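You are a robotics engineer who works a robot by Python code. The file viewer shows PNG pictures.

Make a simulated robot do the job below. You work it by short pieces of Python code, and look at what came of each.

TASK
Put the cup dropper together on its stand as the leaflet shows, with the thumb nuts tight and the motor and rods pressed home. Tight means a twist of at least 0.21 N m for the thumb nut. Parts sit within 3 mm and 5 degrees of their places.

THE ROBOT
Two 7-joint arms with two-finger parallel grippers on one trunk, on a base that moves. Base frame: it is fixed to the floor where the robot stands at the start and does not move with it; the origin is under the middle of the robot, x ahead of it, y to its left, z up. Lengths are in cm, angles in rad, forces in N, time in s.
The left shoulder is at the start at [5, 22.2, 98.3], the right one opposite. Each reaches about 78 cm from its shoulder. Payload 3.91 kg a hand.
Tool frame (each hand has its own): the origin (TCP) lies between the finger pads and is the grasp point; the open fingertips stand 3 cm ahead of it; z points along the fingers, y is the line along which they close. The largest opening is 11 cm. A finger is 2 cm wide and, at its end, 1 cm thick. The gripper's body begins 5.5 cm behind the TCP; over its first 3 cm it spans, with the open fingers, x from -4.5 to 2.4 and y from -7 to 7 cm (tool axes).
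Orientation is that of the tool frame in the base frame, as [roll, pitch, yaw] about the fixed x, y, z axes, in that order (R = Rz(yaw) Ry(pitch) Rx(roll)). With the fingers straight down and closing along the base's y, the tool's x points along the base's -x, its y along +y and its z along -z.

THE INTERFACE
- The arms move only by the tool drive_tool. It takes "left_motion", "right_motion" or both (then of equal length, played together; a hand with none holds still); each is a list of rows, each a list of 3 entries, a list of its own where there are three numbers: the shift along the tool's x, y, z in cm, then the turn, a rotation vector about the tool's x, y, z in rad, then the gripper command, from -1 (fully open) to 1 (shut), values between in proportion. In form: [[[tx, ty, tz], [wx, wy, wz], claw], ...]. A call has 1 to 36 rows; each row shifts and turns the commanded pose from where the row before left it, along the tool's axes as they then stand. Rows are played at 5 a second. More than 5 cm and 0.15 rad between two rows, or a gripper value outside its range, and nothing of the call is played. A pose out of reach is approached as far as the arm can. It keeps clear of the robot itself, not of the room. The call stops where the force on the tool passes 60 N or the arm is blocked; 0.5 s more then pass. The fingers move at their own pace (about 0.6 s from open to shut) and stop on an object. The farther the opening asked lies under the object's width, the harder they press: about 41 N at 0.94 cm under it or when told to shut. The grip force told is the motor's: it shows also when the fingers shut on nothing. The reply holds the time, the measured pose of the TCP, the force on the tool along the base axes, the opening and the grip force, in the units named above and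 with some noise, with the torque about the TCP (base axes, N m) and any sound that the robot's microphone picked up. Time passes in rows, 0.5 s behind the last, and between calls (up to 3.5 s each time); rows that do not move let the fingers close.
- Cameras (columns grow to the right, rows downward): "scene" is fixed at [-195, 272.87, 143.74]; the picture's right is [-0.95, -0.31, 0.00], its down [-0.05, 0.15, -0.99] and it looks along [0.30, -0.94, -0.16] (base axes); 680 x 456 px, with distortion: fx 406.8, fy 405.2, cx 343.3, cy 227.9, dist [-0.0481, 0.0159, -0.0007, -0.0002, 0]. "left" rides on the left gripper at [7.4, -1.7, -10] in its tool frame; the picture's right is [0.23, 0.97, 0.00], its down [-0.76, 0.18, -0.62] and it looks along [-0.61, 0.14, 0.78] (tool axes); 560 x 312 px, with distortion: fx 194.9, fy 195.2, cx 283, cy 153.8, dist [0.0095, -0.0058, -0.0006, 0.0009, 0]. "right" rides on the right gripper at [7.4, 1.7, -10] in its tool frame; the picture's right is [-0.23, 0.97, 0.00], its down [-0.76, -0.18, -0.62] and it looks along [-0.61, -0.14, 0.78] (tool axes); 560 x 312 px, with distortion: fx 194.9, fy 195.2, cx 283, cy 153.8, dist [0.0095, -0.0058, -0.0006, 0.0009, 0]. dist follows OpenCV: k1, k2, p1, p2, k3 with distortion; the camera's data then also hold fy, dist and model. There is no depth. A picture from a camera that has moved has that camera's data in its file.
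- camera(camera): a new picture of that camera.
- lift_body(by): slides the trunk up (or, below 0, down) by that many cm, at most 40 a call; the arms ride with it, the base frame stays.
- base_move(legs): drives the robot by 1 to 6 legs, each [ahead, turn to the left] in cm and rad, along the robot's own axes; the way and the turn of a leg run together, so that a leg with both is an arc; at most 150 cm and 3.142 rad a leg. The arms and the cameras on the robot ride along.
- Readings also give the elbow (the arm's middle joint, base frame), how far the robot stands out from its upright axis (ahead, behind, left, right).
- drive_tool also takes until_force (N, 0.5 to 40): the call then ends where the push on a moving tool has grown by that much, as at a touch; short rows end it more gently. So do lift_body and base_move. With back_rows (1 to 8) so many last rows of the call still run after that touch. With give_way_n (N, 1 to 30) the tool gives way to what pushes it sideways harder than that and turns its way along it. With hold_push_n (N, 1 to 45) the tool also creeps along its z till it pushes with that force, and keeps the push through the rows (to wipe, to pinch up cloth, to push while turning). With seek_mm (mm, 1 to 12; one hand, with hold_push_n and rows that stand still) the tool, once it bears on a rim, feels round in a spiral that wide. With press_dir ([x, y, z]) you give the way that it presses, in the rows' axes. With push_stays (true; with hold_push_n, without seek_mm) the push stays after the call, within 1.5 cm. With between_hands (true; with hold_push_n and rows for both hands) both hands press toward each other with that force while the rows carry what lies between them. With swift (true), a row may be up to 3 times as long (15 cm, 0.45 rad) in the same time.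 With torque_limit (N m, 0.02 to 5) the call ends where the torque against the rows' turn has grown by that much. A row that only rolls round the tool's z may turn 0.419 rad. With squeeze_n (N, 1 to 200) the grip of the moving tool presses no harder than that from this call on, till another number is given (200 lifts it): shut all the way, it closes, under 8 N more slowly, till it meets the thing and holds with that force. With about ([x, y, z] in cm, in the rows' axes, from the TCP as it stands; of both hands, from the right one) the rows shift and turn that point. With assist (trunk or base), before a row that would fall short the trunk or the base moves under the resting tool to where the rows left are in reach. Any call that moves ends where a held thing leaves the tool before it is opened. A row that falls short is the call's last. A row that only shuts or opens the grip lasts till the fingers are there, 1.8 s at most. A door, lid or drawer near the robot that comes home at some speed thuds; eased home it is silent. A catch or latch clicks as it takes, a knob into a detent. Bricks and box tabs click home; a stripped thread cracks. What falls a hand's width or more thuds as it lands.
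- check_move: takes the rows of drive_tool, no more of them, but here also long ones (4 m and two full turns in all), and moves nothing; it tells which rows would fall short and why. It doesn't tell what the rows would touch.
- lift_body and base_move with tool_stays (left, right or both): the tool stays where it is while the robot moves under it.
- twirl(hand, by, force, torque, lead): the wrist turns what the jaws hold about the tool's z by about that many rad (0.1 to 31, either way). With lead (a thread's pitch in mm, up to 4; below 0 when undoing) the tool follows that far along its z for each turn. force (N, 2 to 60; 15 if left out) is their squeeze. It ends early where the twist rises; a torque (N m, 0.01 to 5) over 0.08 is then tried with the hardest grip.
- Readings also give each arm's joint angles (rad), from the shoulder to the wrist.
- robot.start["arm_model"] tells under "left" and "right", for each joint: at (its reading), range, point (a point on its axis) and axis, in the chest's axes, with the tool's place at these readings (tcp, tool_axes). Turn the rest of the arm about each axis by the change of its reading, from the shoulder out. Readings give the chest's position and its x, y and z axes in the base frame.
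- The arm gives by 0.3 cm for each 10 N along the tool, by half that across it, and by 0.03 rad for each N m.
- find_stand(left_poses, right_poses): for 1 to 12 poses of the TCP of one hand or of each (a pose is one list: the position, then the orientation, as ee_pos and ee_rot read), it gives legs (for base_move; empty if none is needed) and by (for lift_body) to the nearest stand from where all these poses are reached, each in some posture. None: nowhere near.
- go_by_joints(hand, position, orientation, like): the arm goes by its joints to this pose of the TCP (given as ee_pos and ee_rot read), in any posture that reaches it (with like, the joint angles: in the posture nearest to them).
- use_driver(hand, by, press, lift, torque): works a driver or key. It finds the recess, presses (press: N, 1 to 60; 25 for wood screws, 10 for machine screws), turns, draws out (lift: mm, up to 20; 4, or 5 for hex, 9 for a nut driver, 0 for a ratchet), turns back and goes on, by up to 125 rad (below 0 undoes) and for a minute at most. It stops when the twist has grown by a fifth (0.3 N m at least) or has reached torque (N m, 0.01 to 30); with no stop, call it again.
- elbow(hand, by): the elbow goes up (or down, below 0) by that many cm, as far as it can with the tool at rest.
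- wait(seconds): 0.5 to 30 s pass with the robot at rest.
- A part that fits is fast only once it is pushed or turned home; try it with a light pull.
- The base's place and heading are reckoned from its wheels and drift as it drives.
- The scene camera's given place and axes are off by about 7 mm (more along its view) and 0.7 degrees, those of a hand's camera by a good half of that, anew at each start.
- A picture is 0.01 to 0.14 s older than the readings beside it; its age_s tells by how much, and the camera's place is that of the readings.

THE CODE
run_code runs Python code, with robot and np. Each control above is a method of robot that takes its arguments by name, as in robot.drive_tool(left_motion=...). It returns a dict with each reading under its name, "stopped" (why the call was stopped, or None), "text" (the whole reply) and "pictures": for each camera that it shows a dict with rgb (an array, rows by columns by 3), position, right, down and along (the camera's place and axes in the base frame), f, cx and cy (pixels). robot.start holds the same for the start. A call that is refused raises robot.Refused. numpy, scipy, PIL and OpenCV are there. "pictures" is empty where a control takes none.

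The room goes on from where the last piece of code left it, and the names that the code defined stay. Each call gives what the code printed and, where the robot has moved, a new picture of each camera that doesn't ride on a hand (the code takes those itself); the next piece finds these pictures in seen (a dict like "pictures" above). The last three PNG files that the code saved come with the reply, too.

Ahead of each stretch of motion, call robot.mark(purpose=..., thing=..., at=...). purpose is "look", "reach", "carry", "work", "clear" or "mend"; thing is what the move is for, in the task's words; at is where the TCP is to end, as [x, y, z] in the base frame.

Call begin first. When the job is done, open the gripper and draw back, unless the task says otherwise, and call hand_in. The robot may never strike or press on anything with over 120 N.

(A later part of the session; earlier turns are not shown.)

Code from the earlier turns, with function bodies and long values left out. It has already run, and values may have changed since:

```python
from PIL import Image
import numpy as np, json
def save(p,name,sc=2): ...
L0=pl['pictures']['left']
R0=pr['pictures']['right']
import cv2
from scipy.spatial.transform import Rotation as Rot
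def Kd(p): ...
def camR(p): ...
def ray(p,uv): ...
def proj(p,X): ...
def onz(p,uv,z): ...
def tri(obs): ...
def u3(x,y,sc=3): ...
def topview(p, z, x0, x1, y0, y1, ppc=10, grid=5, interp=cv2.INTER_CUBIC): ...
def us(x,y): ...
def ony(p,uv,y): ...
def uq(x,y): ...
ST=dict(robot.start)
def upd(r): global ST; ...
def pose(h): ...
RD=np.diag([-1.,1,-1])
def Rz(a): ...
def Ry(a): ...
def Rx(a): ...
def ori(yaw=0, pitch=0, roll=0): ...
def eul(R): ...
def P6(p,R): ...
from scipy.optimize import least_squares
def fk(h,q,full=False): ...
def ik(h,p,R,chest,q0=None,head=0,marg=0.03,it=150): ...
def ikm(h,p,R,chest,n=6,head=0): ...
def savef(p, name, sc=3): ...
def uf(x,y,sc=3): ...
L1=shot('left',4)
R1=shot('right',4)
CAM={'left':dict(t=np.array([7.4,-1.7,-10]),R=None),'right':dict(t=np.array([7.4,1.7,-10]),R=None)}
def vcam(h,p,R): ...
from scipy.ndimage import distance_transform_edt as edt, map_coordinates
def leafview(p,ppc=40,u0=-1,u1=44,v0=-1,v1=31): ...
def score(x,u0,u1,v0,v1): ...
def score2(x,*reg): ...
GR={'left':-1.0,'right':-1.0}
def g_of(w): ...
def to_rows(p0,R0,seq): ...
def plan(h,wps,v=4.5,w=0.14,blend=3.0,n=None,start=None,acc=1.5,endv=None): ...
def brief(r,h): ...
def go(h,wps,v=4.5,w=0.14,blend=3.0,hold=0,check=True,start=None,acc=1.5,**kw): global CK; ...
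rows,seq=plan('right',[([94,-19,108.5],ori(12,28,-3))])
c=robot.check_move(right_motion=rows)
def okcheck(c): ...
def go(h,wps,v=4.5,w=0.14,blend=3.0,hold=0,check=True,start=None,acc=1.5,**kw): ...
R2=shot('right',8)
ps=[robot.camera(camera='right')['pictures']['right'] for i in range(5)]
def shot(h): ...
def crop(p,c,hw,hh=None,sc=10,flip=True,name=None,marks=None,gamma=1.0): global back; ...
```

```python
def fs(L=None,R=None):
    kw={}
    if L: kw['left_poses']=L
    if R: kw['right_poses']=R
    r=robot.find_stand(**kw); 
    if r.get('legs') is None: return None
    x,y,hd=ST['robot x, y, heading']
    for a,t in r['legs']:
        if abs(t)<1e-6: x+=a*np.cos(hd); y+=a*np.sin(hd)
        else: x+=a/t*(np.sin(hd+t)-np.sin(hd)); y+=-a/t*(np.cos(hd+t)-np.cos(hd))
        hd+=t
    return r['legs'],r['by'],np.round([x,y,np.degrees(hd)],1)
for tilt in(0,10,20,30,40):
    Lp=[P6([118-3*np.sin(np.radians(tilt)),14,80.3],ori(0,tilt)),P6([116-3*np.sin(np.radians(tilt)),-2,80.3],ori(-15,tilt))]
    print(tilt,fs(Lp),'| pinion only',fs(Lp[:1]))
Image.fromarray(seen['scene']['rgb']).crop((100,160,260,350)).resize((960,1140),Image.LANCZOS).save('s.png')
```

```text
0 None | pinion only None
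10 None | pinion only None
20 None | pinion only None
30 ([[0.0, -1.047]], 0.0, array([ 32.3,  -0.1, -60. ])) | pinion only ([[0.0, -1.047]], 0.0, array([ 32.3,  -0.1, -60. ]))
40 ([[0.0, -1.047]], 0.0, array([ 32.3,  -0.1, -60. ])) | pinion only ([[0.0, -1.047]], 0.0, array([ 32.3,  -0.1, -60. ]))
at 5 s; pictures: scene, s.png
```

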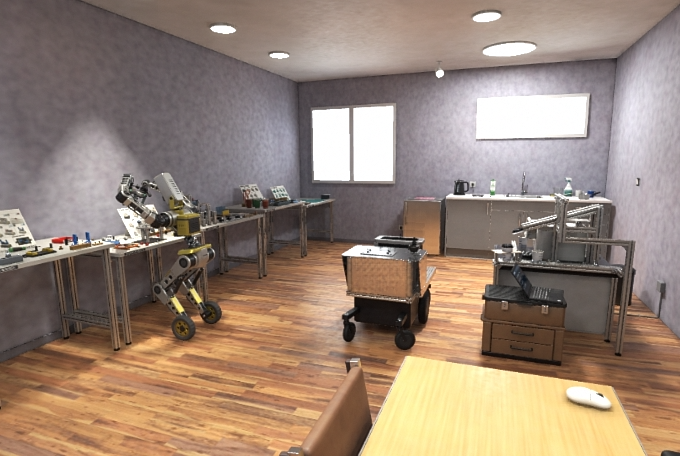

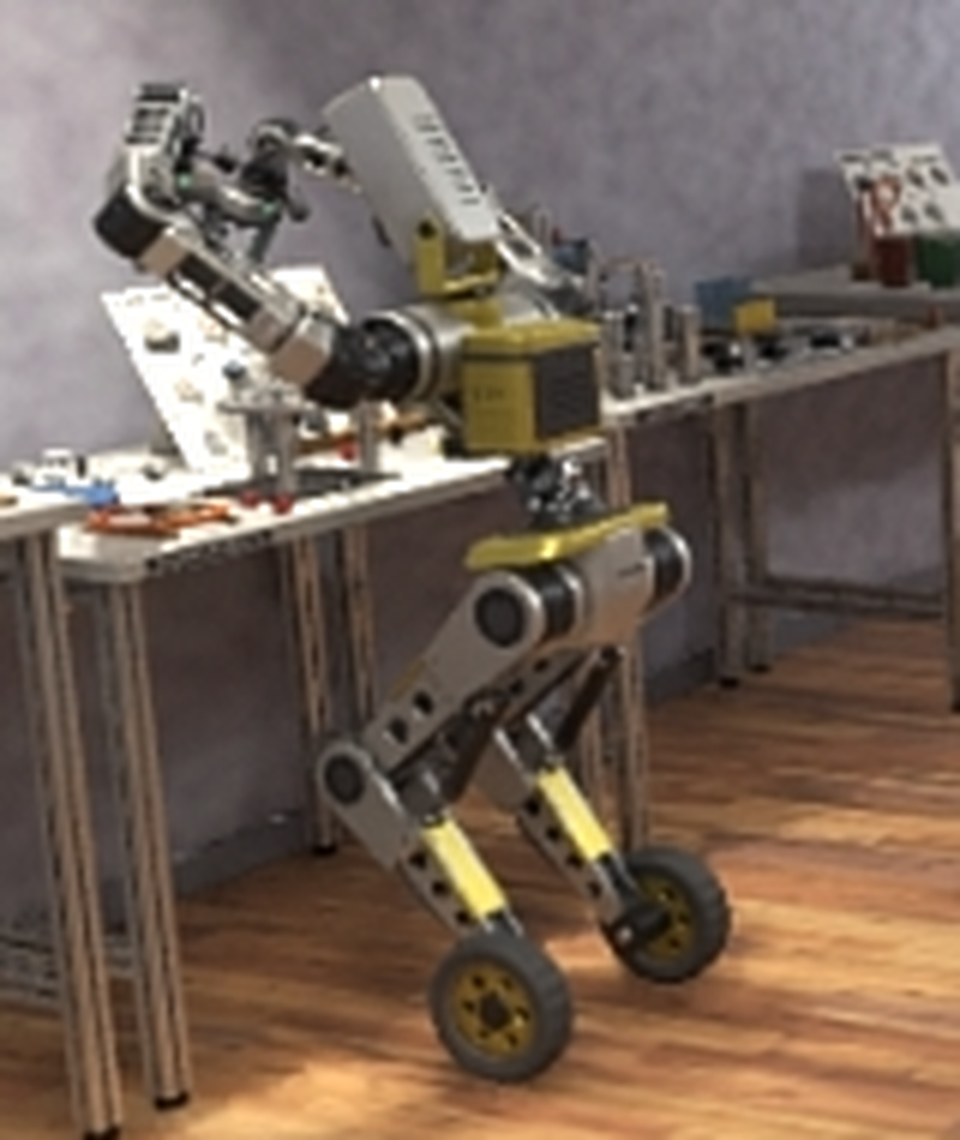

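```python
S1=seen['scene']
def u6(x,y): return (100+(x+.5)/6-.5,160+(y+.5)/6-.5)
def symm(a,b):
    o=least_squares(lambda X:np.r_[proj(S1,[X[0],X[1],X[2]])-u6(*a),proj(S1,[X[0],-X[1],X[2]])-u6(*b)],[30,15,70]); return np.round(o.x-[32.3,0,0],1),np.round(o.fun,1)
print('plate rear',symm((557,548),(667,508)))
print('chest rear',symm((535,352),(597,340)),symm((535,455),(600,440)))
print('wheel',symm((505,1005),(668,915)))
for nm,uv,ys in(('plate front',(468,555),(15,20)),('hip',(497,615),(20,25)),('hip front',(468,600),(20,25)),('knee',(342,778),(20,25)),('knee front',(317,778),(20,25)),('chest front',(465,450),(8,12)),('cam?',(440,445),(0,5)),('shoulder',(340,375),(22,26)),('head',(325,110),(0,8))):
    print(nm,[np.round(ony(S1,u6(*uv),y)-[32.3,0,0],1) for y in ys])
```

```text
plate rear (array([-17.8,  12.1,  74.5]), array([-0.1, -0.4,  0.1,  0.4]))
chest rear (array([-11.9,   6.5,  99.3]), array([ 0.,  0., -0., -0.])) (array([-11.1,   6.8,  85.2]), array([ 0. ,  0.1, -0. , -0.1]))
wheel (array([-9.3, 18.1, 11.2]), array([ 0.1,  0.1, -0.1, -0.1]))
plate front [array([-5.9, 15. , 72.9]), array([-10.2,  20. ,  74.3])]
hip [array([-14.2,  20. ,  66.6]), array([-18.4,  25. ,  68.1])]
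hip front [array([-9.7, 20. , 68.3]), array([-14. ,  25. ,  69.7])]
knee [array([13.5, 20. , 41.6]), array([ 8.7, 25. , 43.6])]
knee front [array([17.8, 20. , 41.1]), array([13. , 25. , 43.2])]
chest front [array([-0.6,  8. , 85.6]), array([-4. , 12. , 86.5])]
cam? [array([10.5,  0. , 84.3]), array([ 6.1,  5. , 85.4])]
shoulder [array([ 6.6, 22. , 97.5]), array([ 2.9, 26. , 98.3])]
head [array([ 26.4,   0. , 130.8]), array([ 19. ,   8. , 131.2])]
at 5 s; pictures: none, as the robot has not moved
```

```python
NOM={'left':dict(t=np.array([7.4,-1.7,-10]),R=CAM['left']['R']),'right':dict(t=np.array([7.4,1.7,-10]),R=CAM['right']['R'])}
def toolcam(h,p):
    c=dict(p); M=CAM[h]['R']; c.update(position=CAM[h]['t'],right=M[:,0],down=M[:,1],along=M[:,2]); return c
def seg(a,b,n=30): return np.linspace(np.array(a,float),np.array(b,float),n)
def fingermarks(w):
    P=[]
    for s in(-1,1):
        y=s*w/2
        P+=[seg([1,y,-4],[1,y,3]),seg([-1,y,-4],[-1,y,3]),seg([1,y,3],[-1,y,3],10),seg([1,y,3],[1,y+s,3],6)]
    return np.vstack(P)
for h,p,nm in(('left',L1,'a.png'),('right',R2,'b.png')):
    c=toolcam(h,p); uv=proj(c,fingermarks(10.97)); cc=proj(c,[0,0,0.5])
    crop(p,cc,130,60,sc=7,name=nm,marks=[uv],gamma=0.6); print(cc)
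```

```text
[283.44548209 144.50624371]
[283.54952493 144.65057245]
at 5 s; pictures: a.png, b.png
```

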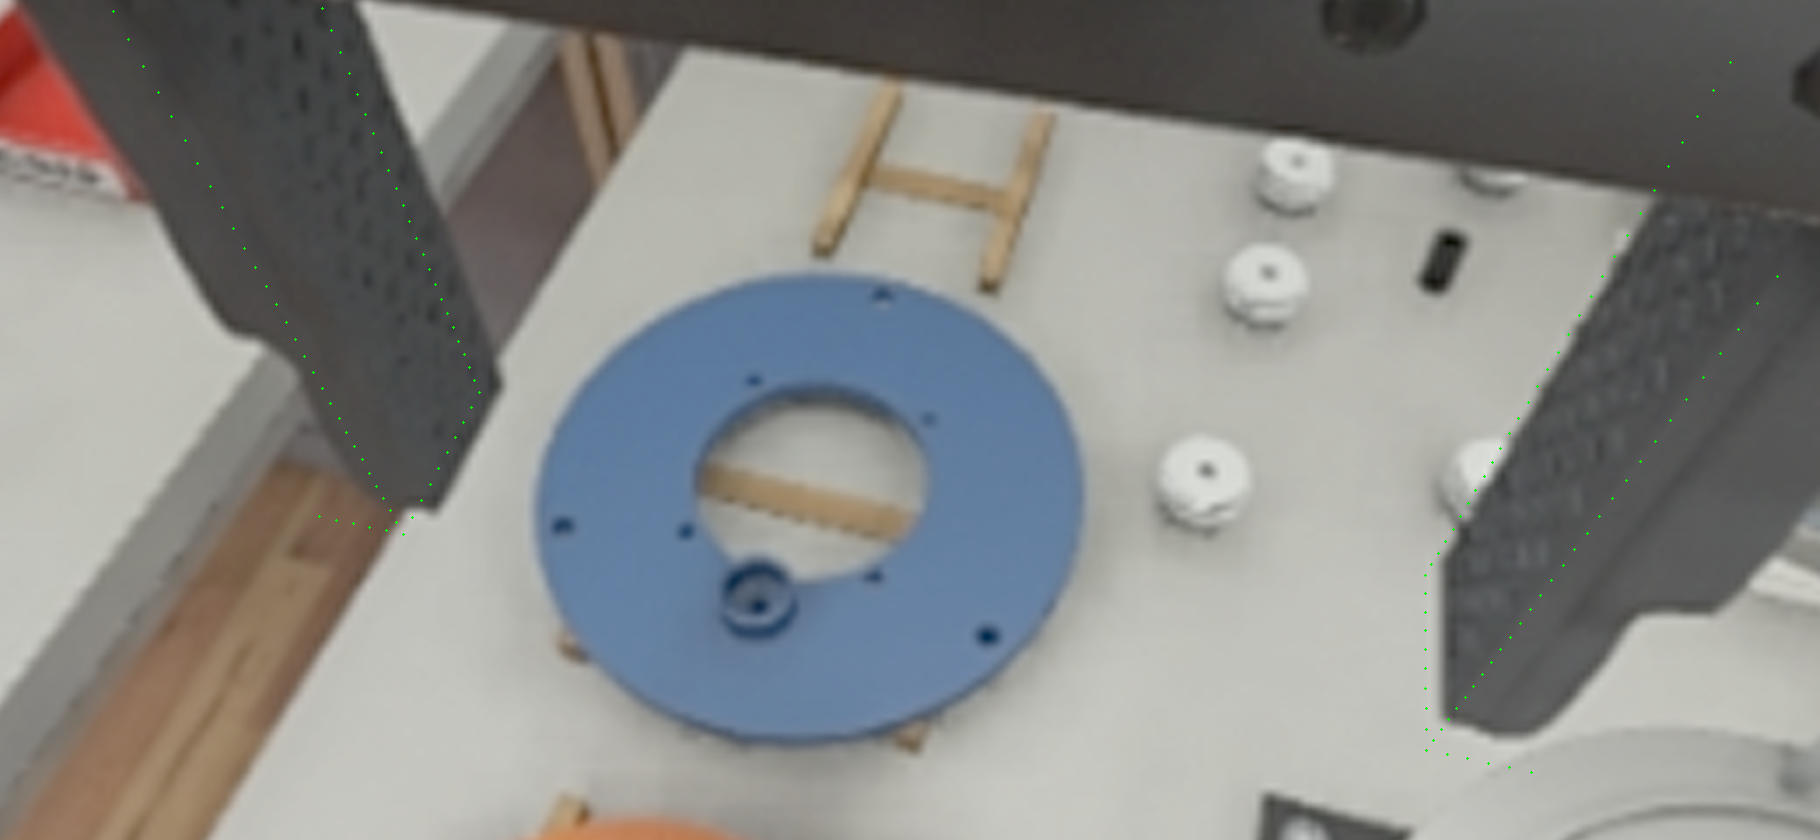

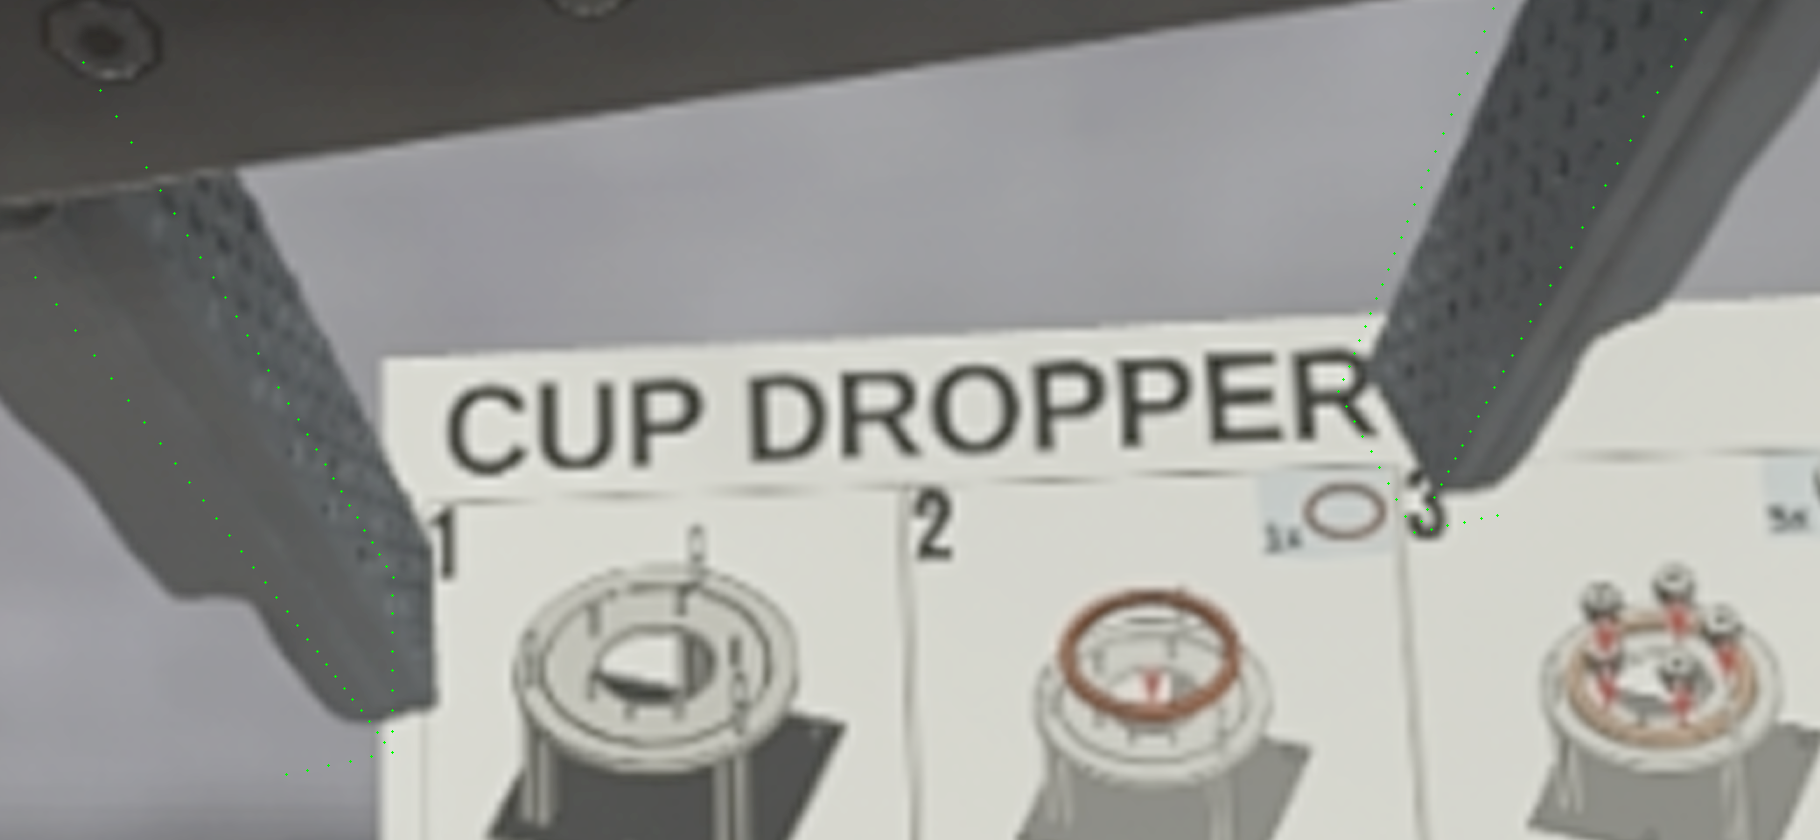

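```python
# registry of pictures: name -> (hand, picture, stand index)
PIC={}
def reg(name,h,p,stand): 
    p=dict(p); Rt=camR(p)@NOM[h]['R'].T; pt=np.array(p['position'])-Rt@NOM[h]['t']
    PIC[name]=dict(h=h,p=p,stand=stand,Rt=Rt,pt=pt,d=np.zeros(6))
def nomR(h):
    s=1 if h=='left' else -1
    a=np.array([-0.6069,0.1411*s,0.7822]); a/=np.linalg.norm(a); r=np.cross([0,0,-1.],a); r/=np.linalg.norm(r); r*=np.sign(r[1]); d=np.cross(a,r); return np.c_[r,d,a]
for h in NOM: print(np.round(nomR(h),4)); 
for h,p,st in(('left',L0,robot.start),('right',R0,robot.start),('right',R2,ST)):
    Rr=Rot.from_euler('xyz',st[h+'_ee_rot']).as_matrix(); print(h,np.round(Rr.T@(np.array(p['position'])-st[h+'_ee_pos']),2),np.round(Rot.from_matrix(nomR(h).T@Rr.T@camR(p)).as_rotvec(),4))
def blob(p,uv,r=3,dark=True,it=3):
    g=p['rgb'].astype(float).sum(2); u,v=uv
    for _ in range(it):
        ys,xs=np.mgrid[int(round(v))-r-2:int(round(v))+r+3,int(round(u))-r-2:int(round(u))+r+3]
        ok=(ys>=0)&(ys<g.shape[0])&(xs>=0)&(xs<g.shape[1]); ys=ys[ok];xs=xs[ok]
        d=np.hypot(xs-u,ys-v); val=g[ys,xs]; bg=np.median(val[(d>r)&(d<=r+1.5)])
        w=(bg-val) if dark else (val-bg); w=np.where(d<=r+.3,w,0); w=np.clip(w-0.25*w.max(),0,None)
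        u,v=(w*xs).sum()/w.sum(),(w*ys).sum()/w.sum()
    return np.array([u,v])
crop(R1,uf(640,720),80,70,sc=9,name='a.png'); crop(L1,uf(1240,780),85,60,sc=9,name='b.png'); crop(L1,uf(700,800),55,50,sc=11,name='c.png');
```

```text
[[ 0.2265 -0.7619 -0.6069]
 [ 0.974   0.1771  0.1411]
 [ 0.     -0.6231  0.7822]]
[[-0.2265 -0.7619 -0.6069]
 [ 0.974  -0.1771 -0.1411]
 [ 0.     -0.6231  0.7822]]
left [  7.27  -1.78 -10.13] [ 0.0014 -0.0035 -0.0019]
right [  7.28   1.75 -10.  ] [-0.0011 -0.0014  0.0023]
right [ 7.24  1.61 -9.95] [ 0.0008 -0.0015  0.0022]
at 5 s; pictures: a.png, b.png, c.png
```

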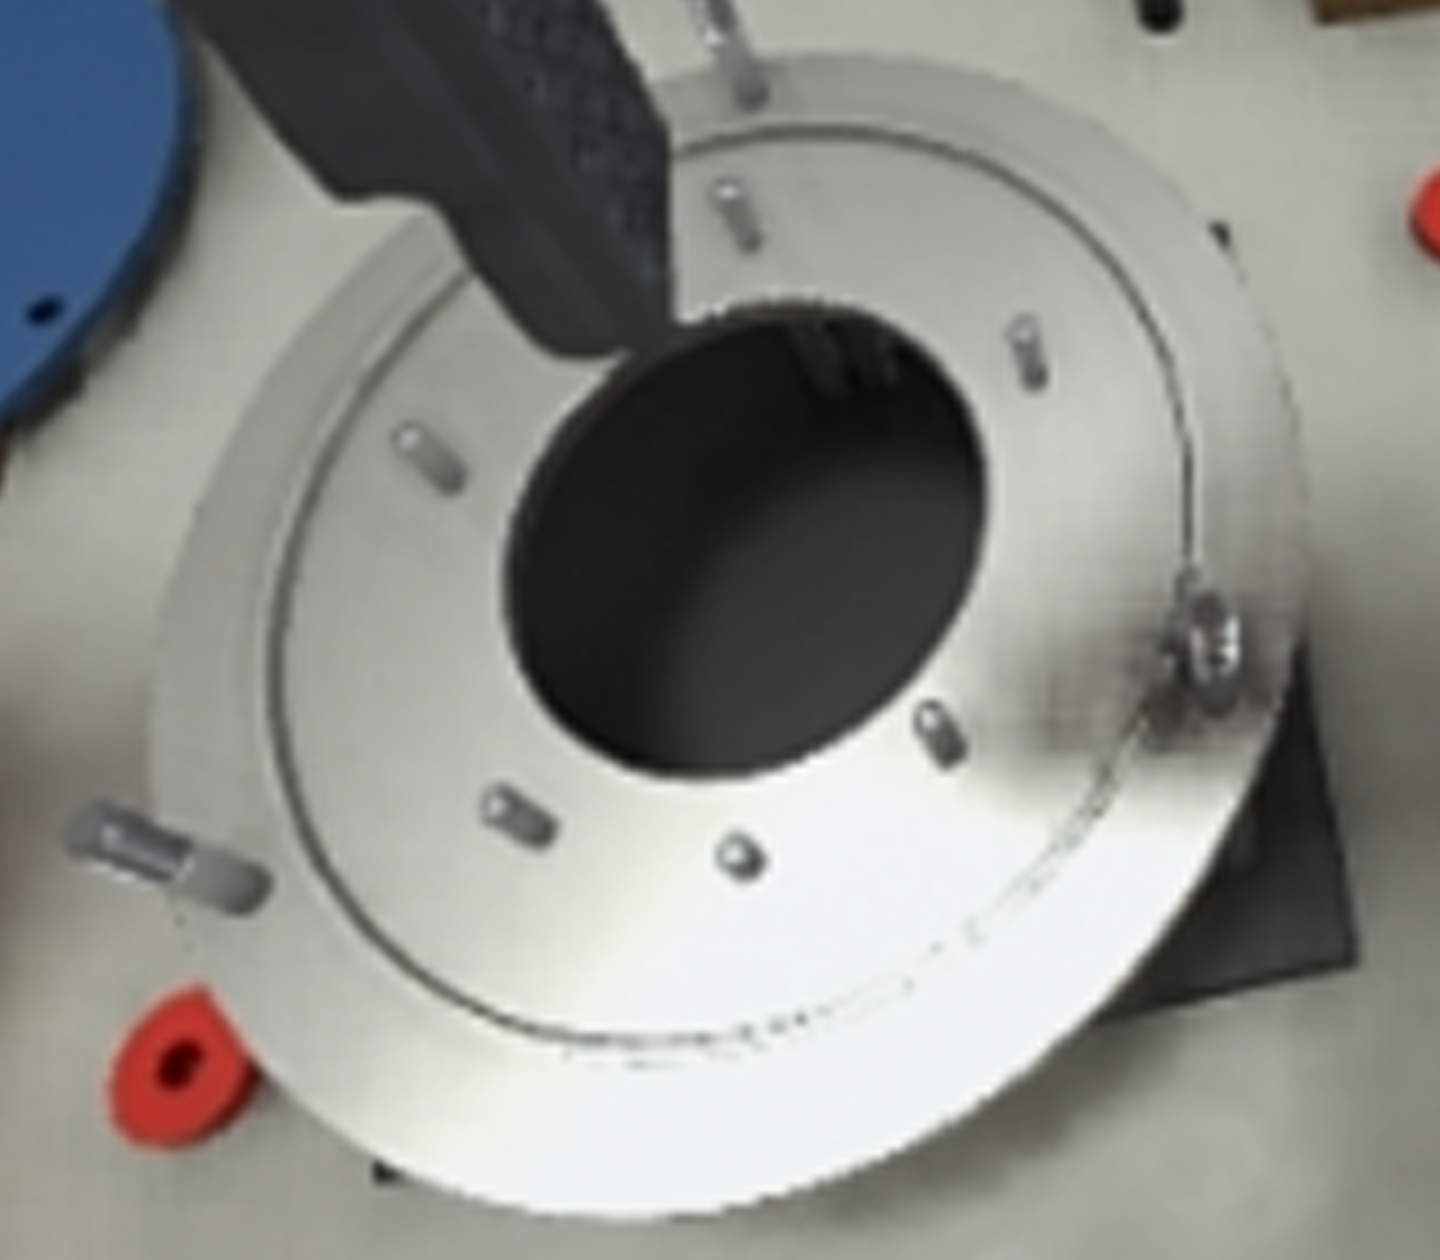

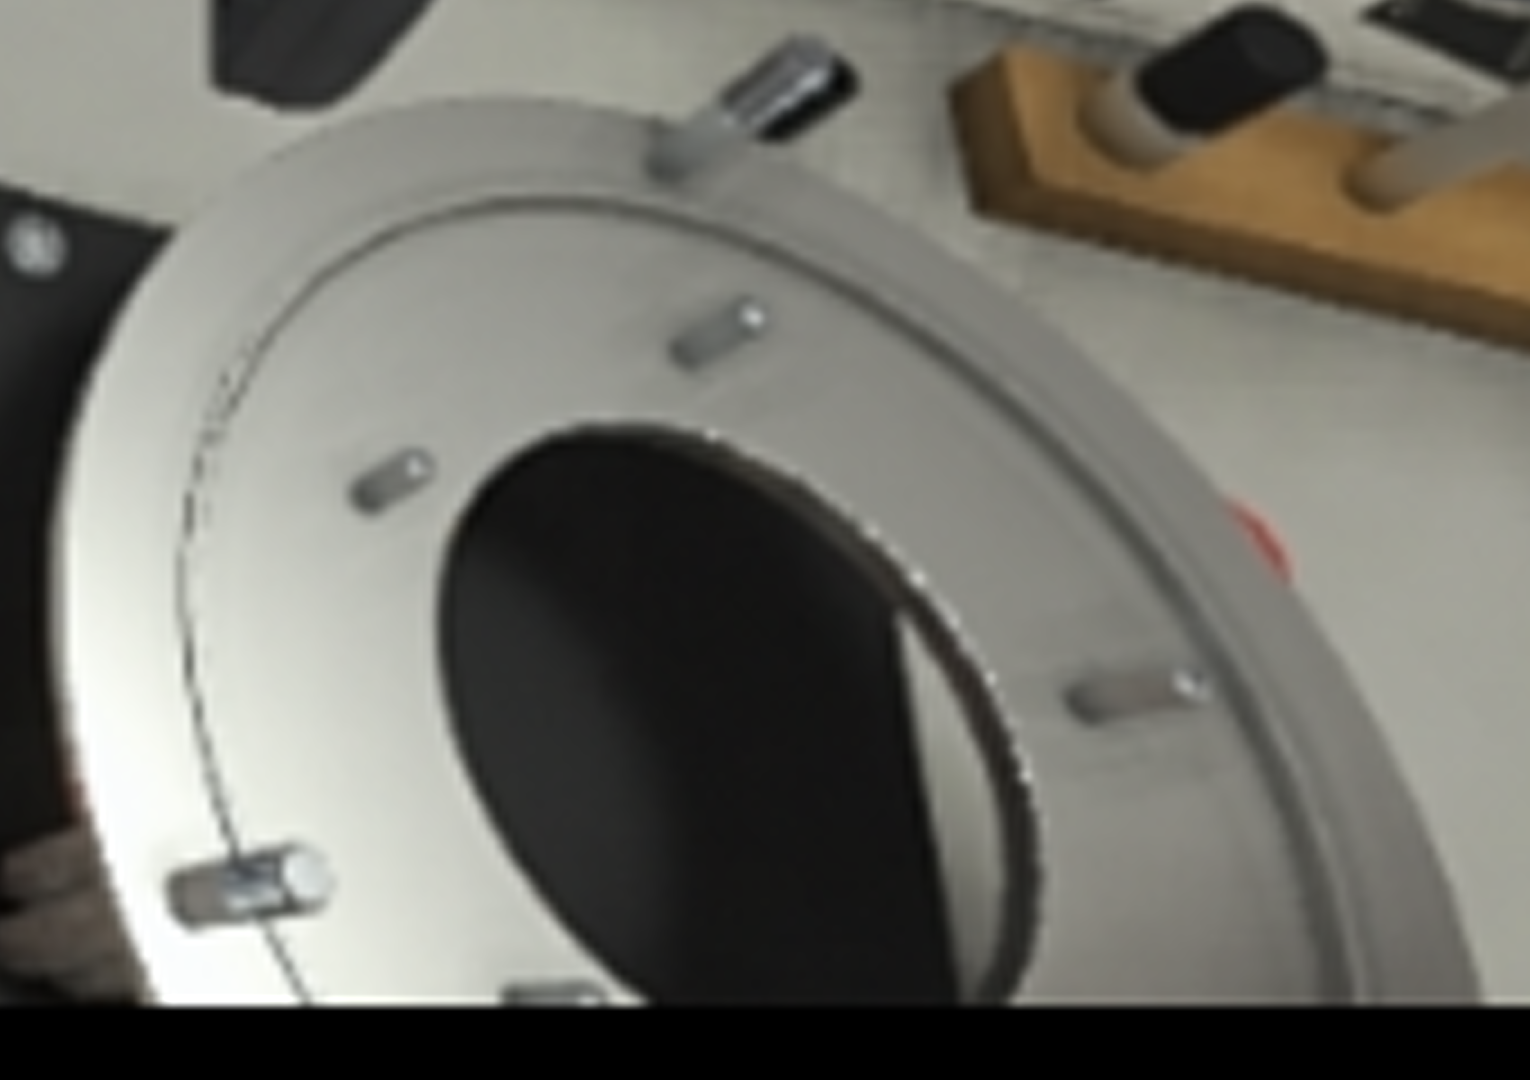

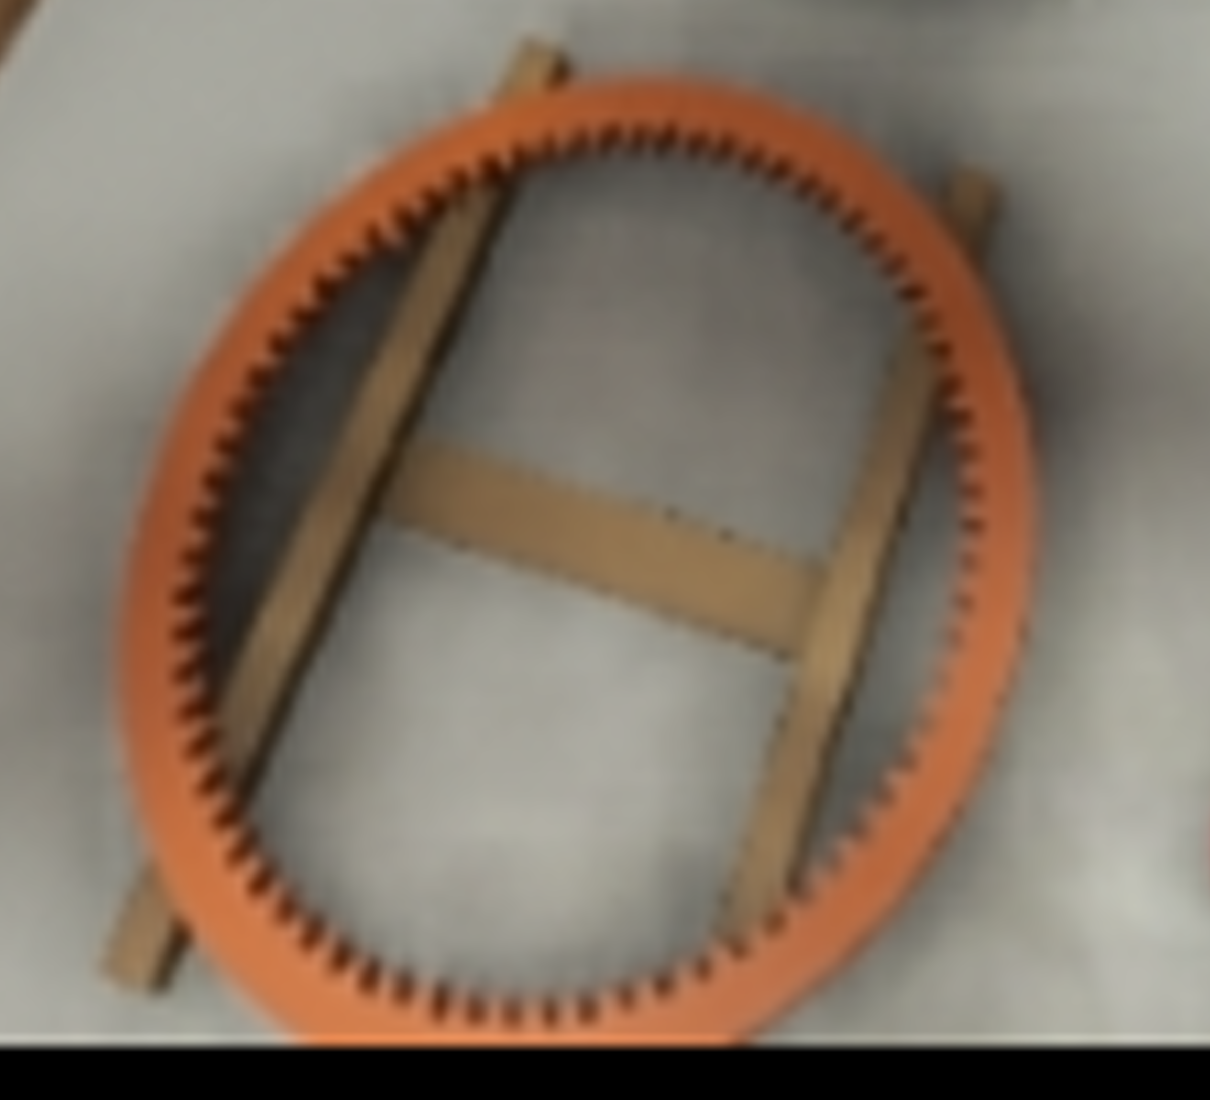

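```python
for h in NOM:
    s=1 if h=='left' else -1
    NOM[h]=dict(t=np.array([7.28,-1.72*s,-10.02]),R=nomR(h)@Rot.from_rotvec([0,-0.002,-0.002*s]).as_matrix())
V={};PR={}   # variables and priors
def var(n,v,sig=None,force=False):
    if n not in V or force:
        V[n]=np.atleast_1d(np.array(v,float)).copy(); PR[n]=(V[n].copy(),None if sig is None else np.broadcast_to(np.array(sig,float),V[n].shape).copy())
for h in('left','right'): var('cam_'+h,np.zeros(6),[.3,.3,.3,.006,.006,.006])
var('tipa',0.83,0.1)
var('st1',np.zeros(3),[1e-4,1e-4,1e-6]); var('st0',np.zeros(3),[1,.5,.01])
def reg(name,h,p,stand):
    p=dict(p); Rt=camR(p)@NOM[h]['R'].T; pt=np.array(p['position'])-Rt@NOM[h]['t']
    PIC[name]=dict(h=h,p=p,stand=stand,Rt=Rt,pt=pt); var('pic_'+name,np.zeros(6),[.06,.06,.06,.0015,.0015,.0015],force=True)
def mount(h,W=None):
    W=W or V; c=W['cam_'+h]; return NOM[h]['t']+c[:3],Rot.from_rotvec(c[3:]).as_matrix()@NOM[h]['R']
def mk(p,t,M):
    c=dict(p); c.update(position=t,right=M[:,0],down=M[:,1],along=M[:,2]); return c
PIV=np.array([70.,0,0])
def toolpose(name,W=None):
    W=W or V; e=PIC[name]; d=W['pic_'+name]; s=W['st%d'%e['stand']]
    Rs=Rz(np.degrees(s[2])); Rt=Rs@Rot.from_rotvec(d[3:]).as_matrix()@e['Rt']; pt=Rs@(e['pt']+d[:3]-PIV)+PIV+[s[0],s[1],0]
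    return pt,Rt
def C(name,W=None):
    e=PIC[name]; pt,Rt=toolpose(name,W); t,M=mount(e['h'],W); return mk(e['p'],pt+Rt@t,Rt@M)
def TC(name,W=None):
    e=PIC[name]; t,M=mount(e['h'],W); return mk(e['p'],t,M)
OBS=[]
def addpt(pic,f,uv,sig=0.4,tag='',tool=False): OBS.append(dict(k='p',pic=pic,f=f,uv=np.array(uv,float),sig=sig,tag=tag,tool=tool))
def circpts(c,a): a=np.asarray(a,float); return np.c_[c[0]+c[3]*np.cos(a),c[1]+c[3]*np.sin(a),np.full(len(a),c[2])]
def circres(cam,c,uv):
    P=onz(cam,uv,c[2]); a=np.arctan2(P[:,1]-c[1],P[:,0]-c[0]); q=proj(cam,circpts(c,a)); t=proj(cam,circpts(c,a+1e-3))-q; t/=np.linalg.norm(t,axis=1)[:,None]
    d=uv-q; return d[:,0]*t[:,1]-d[:,1]*t[:,0]
def edges(cam,P,Pn,chan,pol,rng=2.5,thr=6):
    # P points on the model edge, Pn a bit outward; pol>0: channel rises outward
    q=proj(cam,P); t=np.gradient(q,axis=0); t/=np.linalg.norm(t,axis=1)[:,None]+1e-9; n=np.c_[t[:,1],-t[:,0]]
    n*=np.sign(((proj(cam,Pn)-q)*n).sum(1))[:,None]
    g=cam['rgb'].astype(float)@np.array(chan,float); s=np.arange(-rng-1,rng+1.01,0.1); out=[]
    for qi,ni in zip(q,n):
        pts=qi+s[:,None]*ni
        if pts.min()<0.5 or pts[:,0].max()>g.shape[1]-1.5 or pts[:,1].max()>g.shape[0]-1.5: continue
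        val=map_coordinates(g,[pts[:,1],pts[:,0]],order=1); d=(val[10:]-val[:-10]); d=np.abs(d) if pol==0 else d*pol; ss=s[5:-5]
        i=d.argmax()
        if d[i]<thr or i<3 or i>len(d)-4: continue
        w=np.clip(d-0.5*d[i],0,None)*(np.abs(ss-ss[i])<1.3); out.append(qi+ni*(w@ss/w.sum()))
    return np.array(out).reshape(-1,2)
def addcirc(pic,f,a0,a1,chan,pol,n=30,sig=0.4,tag='',rng=2.5,thr=6):
    c=np.array(f(V),float); a=np.radians(np.linspace(a0,a1,n)); cam=C(pic)
    uv=edges(cam,circpts(c,a),circpts(c+[0,0,0,.05],a),chan,pol,rng,thr)
    if len(uv)>=3: OBS.append(dict(k='c',pic=pic,f=f,uv=uv,sig=sig*np.sqrt(max(1,len(uv)/8)),tag=tag,tool=False))
    return uv
def ores(o,cam,W):
    if o['k']=='p': return (proj(cam,np.array(o['f'](W),float))-o['uv']).ravel()
    if o['k']=='c': return circres(cam,np.array(o['f'](W),float),o['uv'])
    if o['k']=='g': return np.ravel(o['f'](W,cam))
class Rec(dict):
    def __init__(s,d): super().__init__(d); s.used=set()
    def __getitem__(s,k): s.used.add(k); return super().__getitem__(k)
def solve(free=None,obs=None,show=False,iters=8):
    obs=OBS if obs is None else obs
    def cam_of(o,W): return None if o['pic'] is None else (TC if o['tool'] else C)(o['pic'],W)
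    deps=[]
    for o in obs:
        W=Rec(V); ores(o,cam_of(o,W),W); deps.append(W.used)
    names=[n for n in V if any(n in d for d in deps) and (free is None or (free(n) if callable(free) else n in free))]
    off={};k=0
    for n in names: off[n]=k; k+=len(V[n])
    for it in range(iters):
        H=np.eye(k)*1e-6; g=np.zeros(k)
        cache={}
        def cc(o,n=None,j=0,W=V):
            key=(o['pic'],o['tool'],n,j) if n is not None and n.startswith(('pic_','cam_','st0','st1','st2','st3','st4','st5','st6')) else (o['pic'],o['tool'],None,0)
            if key not in cache: cache[key]=cam_of(o,W)
            return cache[key]
        for o,d in zip(obs,deps):
            r0=ores(o,cc(o),V); sg=o['sig']; cols=[];idx=[]
            for n in d:
                if n not in off: continue
                for j in range(len(V[n])):
                    W=dict(V); W[n]=V[n].copy(); W[n][j]+=1e-4
                    cols.append((ores(o,cc(o,n,j,W),W)-r0)/1e-4); idx.append(off[n]+j)
            if not idx: continue
            J=np.array(cols).T; hub=o.get('hub',0.6); w=1/sg**2/np.sqrt(1+(r0/hub)**2) if it<3 else 1/sg**2/(1+(r0/(1.5*hub))**2)
            H[np.ix_(idx,idx)]+=J.T@(J*w[:,None]); g[idx]+=J.T@(w*r0)
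        for n in names:
            m,s=PR[n]
            if s is not None:
                i=np.arange(off[n],off[n]+len(m)); H[i,i]+=1/s**2; g[i]+=(V[n]-m)/s**2
        dx=-np.linalg.solve(H,g)
        for n in names: V[n]=V[n]+dx[off[n]:off[n]+len(V[n])]
        if np.abs(dx).max()<2e-4 and it>3: break
    global SD; sd=np.sqrt(np.diag(np.linalg.inv(H))); SD={n:sd[off[n]:off[n]+len(V[n])] for n in names}
    if show:
        for o in obs:
            r0=ores(o,cam_of(o,V),V)
            if show is True or np.sqrt((r0**2).mean())>show: print('  ',o['pic'],o['tag'],len(r0),'rms %.2f'%np.sqrt((r0**2).mean()),np.round(r0,1) if len(r0)==2 else 'mean %.2f'%r0.mean())
def pv(*ns):
    for n in ns: print(n,np.round(V[n],4 if n.startswith(('cam_','st')) else 2),'+-',np.round(SD.get(n,0),4 if n.startswith(('cam_','st')) else 2))
for n,h,p,s in(('L0','left',L0,0),('R0','right',R0,0),('L1','left',L1,1),('R1','right',R1,1),('R2','right',R2,1)): reg(n,h,p,s)
# fingertips
def tipobs(pic,w,pts,cc,hw,hh,sc):
    for (sy,sx),(x,y) in pts.items():
        uv=(cc[0]-((x+.5)/sc-hw),cc[1]-((y+.5)/sc-hh))
        addpt(pic,lambda W,sx=sx,sy=sy:[sx*W['tipa'][0],sy*w/2,3.0],uv,0.7,'tip',tool=True)
tipobs('L1',10.96,{(1,-1):(502,385),(1,1):(440,513),(-1,-1):(1442,566),(-1,1):(1443,718)},(283.445,144.506),130,60,7)
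tipobs('R2',10.97,{(1,-1):(432,545),(1,1):(438,706),(-1,-1):(1372,366),(-1,1):(1440,490)},(283.55,144.65),130,60,7)
def feat(n,obs,r=2,dark=True,sig=0.35):
    o2=[(pic,blob(PIC[pic]['p'],uv,r,dark) if r else np.array(uv)) for pic,uv in obs]
    if n not in V: var(n,tri([(C(pic),uv) for pic,uv in o2])[0])
    for pic,uv in o2: addpt(pic,lambda W,n=n:W[n],uv,sig if r else 0.7,n)
feat('yh0',[('L0',u3(240,351)),('R0',u3(752,519)),('R1',uf(1068,709))])
feat('yh1',[('L0',u3(137,311)),('R0',u3(684,515)),('R1',uf(1165,717))])
feat('yh2',[('L0',u3(148,377)),('R0',u3(691,562)),('R1',uf(1141,626))])
feat('yh3',[('L0',u3(244,412)),('R0',u3(753,565)),('R1',uf(1053,619))])
feat('nutA',[('L0',u3(767,386)),('R0',u3(1205,384))])
feat('nutB',[('L0',u3(735,446)),('L1',uf(890,882)),('R1',uf(460,865))],r=3)
feat('lh0',[('L1',uf(679,546)),('R1',uf(188,650)),('R0',u3(1371,559))],r=3)
feat('lh1',[('L1',uf(861,594)),('R1',uf(416,613))],r=3)
feat('lh2',[('L1',uf(816,448)),('R1',uf(358,489))],r=2)
feat('lr0',[('L1',uf(732,548)),('R1',uf(259,627))]); feat('lr1',[('L1',uf(812,568)),('R1',uf(359,611))]); feat('lr2',[('L1',uf(836,501)),('R1',uf(383,535))]); feat('lr3',[('L1',uf(761,484)),('R1',uf(293,548))])
feat('camB',[('L1',uf(981,438)),('R2',uf(386,901))],r=3); feat('camC',[('L1',uf(993,390)),('R2',uf(470,785))],r=2)
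feat('bolt1',[('L0',u3(668,535)),('L1',uf(996,682))],r=3,dark=False,sig=0.7)
feat('pc',[('L0',u3(455,352)),('R0',u3(907,460)),('R1',uf(853,831))],r=0)
feat('pc2',[('L0',u3(683,544)),('L1',uf(981,660))],r=0)
feat('tc',[('R0',u3(1567,289)),('L1',uf(386,917))],r=0)
feat('lf1',[('L1',uf(1566,307)),('R2',uf(1014,540))],r=0); feat('lf2',[('L1',uf(1497,428)),('R2',uf(1029,731))],r=2,dark=False); feat('lf3',[('L1',uf(1652,455)),('R2',uf(1252,725))],r=0)
feat('lf4',[('L1',uf(1436,532)),('R1',uf(884,379))],r=0)
solve(show=0.45); pv(*[n for n in V if not n.startswith('pic_')])
```

```text
R2 tip 2 rms 0.58 [0.5 0.7]
   R0 yh2 2 rms 0.67 [-0.7  0.6]
   L0 pc2 2 rms 0.54 [-0.8 -0. ]
cam_left [ 0.4494  0.1424 -0.0595 -0.0039 -0.0028 -0.0007] +- [0.0591 0.0659 0.0706 0.0033 0.0032 0.0027]
cam_right [ 0.3869  0.5188  0.1911  0.0051 -0.001  -0.    ] +- [0.0559 0.0687 0.0665 0.0035 0.0028 0.003 ]
tipa [0.91] +- [0.02]
st1 [ 0.  0. -0.] +- [0.0001 0.0001 0.    ]
st0 [-0.1187 -0.1775  0.003 ] +- [0.2999 0.14   0.0035]
yh0 [ 65.72 -32.59  76.6 ] +- [0.17 0.32 0.48]
yh1 [ 63.49 -39.68  76.57] +- [0.18 0.39 0.51]
yh2 [ 70.64 -42.01  76.32] +- [0.24 0.45 0.55]
yh3 [ 72.96 -35.    76.39] +- [0.24 0.36 0.5 ]
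nutA [57.98 13.44 77.56] +- [0.24 0.19 0.42]
nutB [65.64 11.35 77.34] +- [0.13 0.13 0.36]
lh0 [85.31 33.83 78.54] +- [0.36 0.34 0.54]
lh1 [84.66 17.24 78.23] +- [0.28 0.18 0.44]
lh2 [99.47 24.89 78.53] +- [0.5  0.28 0.55]
lr0 [86.3 29.3 78.3] +- [0.35 0.3  0.54]
lr1 [86.02 21.86 78.24] +- [0.31 0.21 0.48]
lr2 [93.46 21.49 78.35] +- [0.4  0.23 0.5 ]
lr3 [93.71 28.95 78.25] +- [0.45 0.31 0.56]
camB [104.69   8.61  78.4 ] +- [0.23 0.18 0.27]
camC [112.18   7.76  78.46] +- [0.28 0.19 0.3 ]
bolt1 [79.35  5.79 79.  ] +- [0.36 0.2  0.63]
pc [ 61.71 -14.3   76.09] +- [0.17 0.2  0.48]
pc2 [82.    6.72 76.21] +- [0.42 0.22 0.7 ]
tc [56.43 42.85 75.6 ] +- [0.19 0.4  0.55]
lf1 [106.64 -27.34  98.78] +- [0.49 0.25 0.31]
lf2 [102.35 -27.18  91.12] +- [0.34 0.18 0.35]
lf3 [101.96 -37.24  91.1 ] +- [0.57 0.56 0.59]
lf4 [ 97.48 -26.54  83.88] +- [0.51 0.43 0.54]
at 5 s; pictures: none, as the robot has not moved
```

```python
GRAY=[1/3]*3; ORG=[1,0,-1]; BLU=[-1,0,1]
def bk(c,hw,hh,sc): return lambda x,y:np.array([c[0]-((x+.5)/sc-hw),c[1]-((y+.5)/sc-hh)])
bR=bk(uf(640,720),80,70,9); bL=bk(uf(1240,780),85,60,9); bG=bk(uf(700,800),55,50,11)
def fitc(P):
    A=np.c_[2*P[:,:2],np.ones(len(P))]; s=np.linalg.lstsq(A,(P[:,:2]**2).sum(1),rcond=None)[0]; return np.array([s[0],s[1],np.sqrt(s[2]+s[0]**2+s[1]**2)])
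for z in(89,89.3,89.6):
    print(z,fitc(onz(C('R1'),np.array([bR(*q) for q in[(503,580),(700,780),(988,490),(790,298),(560,415),(900,712)]]),z)),fitc(onz(C('L1'),np.array([bL(*q) for q in[(438,610),(620,423),(1043,890),(520,880),(870,530)]]),z)))
print('lip',fitc(onz(C('R1'),np.array([bR(*q) for q in[(277,660),(830,130),(1188,470),(600,1040),(400,965)]]),89.3)))
print('outer',fitc(onz(C('R1'),np.array([bR(*q) for q in[(150,720),(850,55),(1308,520),(620,1218),(1100,1022)]]),89.3)))
for q in[(412,440),(728,192),(1024,330),(932,717),(737,852),(500,803)]: P=onz(C('R1'),bR(*q),90.9); print('pin top',P)
for q in[(452,481),(752,243),(1035,377),(950,755),(748,862),(543,832),(248,888),(752,92),(1215,690)]: P=onz(C('R1'),bR(*q),89.3); print('base',P)
print('ring',fitc(onz(C('L1'),np.array([bG(*q) for q in[(117,660),(660,73),(1040,520),(900,895),(230,990),(300,225)]]),78.5)))
```

```text
89 [70.07204629 -3.7526757   4.69299844] [70.02585824 -3.7988828   4.64342848]
89.3 [69.95148758 -3.81686629  4.65229167] [69.95153818 -3.63800921  4.60261248]
89.6 [69.83092887 -3.88105688  4.6115849 ] [69.87721812 -3.47713562  4.56179648]
lip [70.0885485  -3.74878286  8.5792239 ]
outer [69.8845615  -3.88178546 10.7645188 ]
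pin top [72.3218819   2.02596282 90.9       ]
pin top [76.34781486 -3.96564693 90.9       ]
pin top [71.88805497 -9.56838798 90.9       ]
pin top [65.17750256 -7.06563614 90.9       ]
pin top [63.84274954 -3.72287445 90.9       ]
pin top [65.49462748  0.11151786 90.9       ]
base [72.07548841  1.84686582 89.3       ]
base [75.96452409 -4.07471453 89.3       ]
base [71.58994441 -9.571716   89.3       ]
base [64.91359663 -7.11444373 89.3       ]
base [64.01875227 -3.53852321 89.3       ]
base [ 6.53069064e+01 -8.59670687e-02  8.93000000e+01]
base [65.57597084  4.78402758 89.3       ]
base [79.82539732 -4.22973657 89.3       ]
base [ 64.89717554 -11.94924626  89.3       ]
ring [67.35398413 25.30259874  8.3671262 ]
at 5 s; pictures: none, as the robot has not moved
```

```python
var('S',[70,-3.8,89.2,-0.045]); var('rhole',4.65); var('rpin',6.0); var('rpp',6.0); var('rstud',9.65); var('rlip',8.55); var('rout',10.8); var('hpin',1.5); var('hpp',0.6); var('hstud',4.0)
def spt(W,r,deg,dz=0): S=W['S']; a=S[3]+np.radians(deg); return np.array([S[0]+r*np.cos(a),S[1]+r*np.sin(a),S[2]+dz])
def pin(W,i,dz=0): return spt(W,W['rpin'][0],72*i,dz)
def ppin(W,dz=0): return spt(W,W['rpp'][0],180,dz)
def stud(W,i,dz=0): return spt(W,W['rstud'][0],120*i,dz)
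fh=lambda W:[*W['S'][:3],W['rhole'][0]]
addcirc('R1',fh,60,370,GRAY,1,40,tag='hole'); addcirc('L1',fh,0,150,GRAY,1,30,tag='hole')
for pic,b,tops,bases in(('R1',bR,{1:(412,440),0:(728,195),4:(1024,332),3:(932,719),2:(502,803)},{1:(450,480),0:(750,240),4:(1033,375),3:(948,753),2:(540,830)}),('L1',bL,{1:(415,468),0:(748,316),4:(1187,686)},{1:(370,497),0:(690,352),4:(1088,703)})):
    for i,q in tops.items(): addpt(pic,lambda W,i=i:pin(W,i,W['hpin'][0]),b(*q),0.6,'pintop%d'%i)
    for i,q in bases.items(): addpt(pic,lambda W,i=i:pin(W,i),b(*q),0.6,'pinbase%d'%i)
addpt('R1',lambda W:ppin(W),bR(747,862),0.6,'pp'); addpt('R1',lambda W:ppin(W,W['hpp'][0]),bR(738,853),0.6,'pptop')
for pic,b,i,q in(('R1',bR,1,(244,888)),('R1',bR,0,(750,90)),('R1',bR,2,(1215,690)),('L1',bL,1,(193,902)),('L1',bL,0,(672,162))): addpt(pic,lambda W,i=i:stud(W,i),b(*q),0.7,'studbase%d'%i)
for pic,b,i,q in(('R1',bR,1,(95,830)),('L1',bL,1,(307,875)),('L1',bL,0,(803,58))): addpt(pic,lambda W,i=i:stud(W,i,W['hstud'][0]),b(*q),0.8,'studtop%d'%i)
# silhouette of an upright cylinder: centre xy, z top, z bottom, radius
def addsil(pic,f,a0,a1,chan,pol,n=40,inner=False,**kw):
    x,y,zt,zb,r=f(V); cp=C(pic)['position']; a=np.linspace(a0,a1,n); ar=np.radians(a)
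    face=(cp[0]-x)*np.cos(ar)+(cp[1]-y)*np.sin(ar)-r>0
    if inner: face=~face
    i=0; out=[]
    while i<n:
        j=i
        while j+1<n and face[j+1]==face[i]: j+=1
        if j-i>=3:
            k=3 if face[i] else 2
            out.append(addcirc(pic,lambda W,k=k:(lambda v:[v[0],v[1],v[k],v[4]])(f(W)),a[i],a[j],chan,pol,j-i+1,**kw))
        i=j+1
    return np.vstack(out) if out else np.zeros((0,2))
var('G',[67.35,25.3,78.4,8.38]); var('hG',0.9,0.3)
fG=lambda W:[W['G'][0],W['G'][1],W['G'][2],W['G'][2]-W['hG'][0],W['G'][3]]
for pic,a0,a1 in(('L1',-180,180),('L0',-180,180),('R1',-90,90),('R0',20,200)): print(len(addsil(pic,fG,a0,a1,ORG,-1,50,tag='ring',thr=25)))
solve(show=0.45); pv('S','rhole','rpin','rpp','rstud','hpin','hpp','hstud','G','hG','cam_left','cam_right','pc','yh0')
```

```text
38
50
37
50
   R2 tip 2 rms 0.57 [0.5 0.7]
   R0 yh2 2 rms 0.69 [-0.7  0.6]
   R0 lh0 2 rms 0.47 [ 0.6 -0.2]
   L0 pc2 2 rms 0.52 [-0.7 -0. ]
   R1 studbase0 2 rms 0.66 [-0.2 -0.9]
   R1 studbase2 2 rms 0.49 [-0.  -0.7]
   L1 studbase0 2 rms 0.72 [ 0.9 -0.5]
   L1 studtop1 2 rms 0.52 [ 0.6 -0.4]
   R1 ring 4 rms 0.48 mean 0.25
S [ 7.000e+01 -3.720e+00  8.917e+01 -4.000e-02] +- [0.09 0.08 0.18 0.  ]
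rhole [4.61] +- [0.03]
rpin [6.02] +- [0.03]
rpp [5.99] +- [0.08]
rstud [9.7] +- [0.06]
hpin [2.15] +- [0.08]
hpp [0.7] +- [0.34]
hstud [5.] +- [0.14]
G [67.3  25.41 78.25  8.33] +- [0.13 0.17 0.35 0.07]
hG [0.74] +- [0.1]
cam_left [ 0.4307  0.1175 -0.0699 -0.0052 -0.0014 -0.0013] +- [0.0519 0.0588 0.0659 0.0029 0.0025 0.0025]
cam_right [ 3.645e-01  4.982e-01  1.747e-01  3.800e-03  9.000e-04 -4.000e-04] +- [0.0515 0.059  0.0637 0.0028 0.0024 0.0026]
pc [ 61.66 -14.22  76.04] +- [0.16 0.18 0.44]
yh0 [ 65.68 -32.57  76.46] +- [0.16 0.28 0.42]
at 5 s; pictures: none, as the robot has not moved
```

```python
def go2(wl,wr,v=4.5,w=0.14,blend=3.0,check=True,**kw):
    n=max(len(plan('left',wl,v,w,blend)[0]),len(plan('right',wr,v,w,blend)[0]))
    rl,_=plan('left',wl,v,w,blend,n=n); rr,_=plan('right',wr,v,w,blend,n=n)
    if check:
        c=robot.check_move(left_motion=rl,right_motion=rr)
        if not okcheck(c): print('CHECK:',c['text']); raise RuntimeError('unreachable')
    r=upd(robot.drive_tool(left_motion=rl,right_motion=rr,**kw)); GR['left']=rl[-1][2]; GR['right']=rr[-1][2]
    brief(r,'left'); brief(r,'right'); return r
STAND=1
def snap(name,h):
    p=shot(h); reg(name,h,p,STAND); PIC[name]['ee']=pose(h); PIC[name]['w']=ST[h+'_gripper_width']; PIC[name]['q']=ST[h+'_joint angles']; PIC[name]['chest']=(ST['chest position'],ST['chest axes']); return C(name)
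robot.mark(purpose='reach',thing='ring gear',at=[67.3,33.1,80.6])
r=go2([([67.3,33.1,92],ori(0),g_of(3.6)),([67.3,33.1,85],ori(0),g_of(3.6))],[([68,-25,101],ori(10,0),g_of(3.6))])
c=snap('L3','left'); savef(c,'l.png'); c=snap('R3','right'); savef(c,'r.png')
for n in('L3','R3'): print(PIC[n]['pt']-PIC[n]['ee'][0],Rot.from_matrix(PIC[n]['Rt']@PIC[n]['ee'][1].T).as_rotvec())
```

```text
left t 7.2 pos [67.13 32.83 84.78] ypr [ 0.1  0.2 -0.2] F [-0.5, 0.5, 0.3] T [-0.01, 0.0, 0.01] w 3.6 gf 0.0 stopped: None
   q [2.293, 1.344, -2.169, 2.119, -1.384, 1.583, -2.412] chest [32.42, -0.25, 98.18]
   >> left joints allow a turn about the tool's z of: [0.524, -5.411]
   >> right joints allow a turn about the tool's z of: [5.585, -0.698]
right t 7.2 pos [ 67.98 -25.03 100.9 ] ypr [10.1  0.3 -0.3] F [0.0, -0.5, -0.6] T [-0.04, -0.05, 0.02] w 3.61 gf 0.1 stopped: None
   q [2.375, 0.984, -1.805, 1.897, -1.016, 1.848, -2.379] chest [32.42, -0.25, 98.18]
   >> left joints allow a turn about the tool's z of: [0.524, -5.411]
   >> right joints allow a turn about the tool's z of: [5.585, -0.698]
[-0.04303503  0.08329756  0.02220988] [ 0.00198577  0.0023208  -0.00167364]
[0.02599628 0.1034809  0.05127836] [-3.03610978e-05 -6.59026629e-04  4.24896709e-03]
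at 7 s; pictures: scene, l.png, r.png
```

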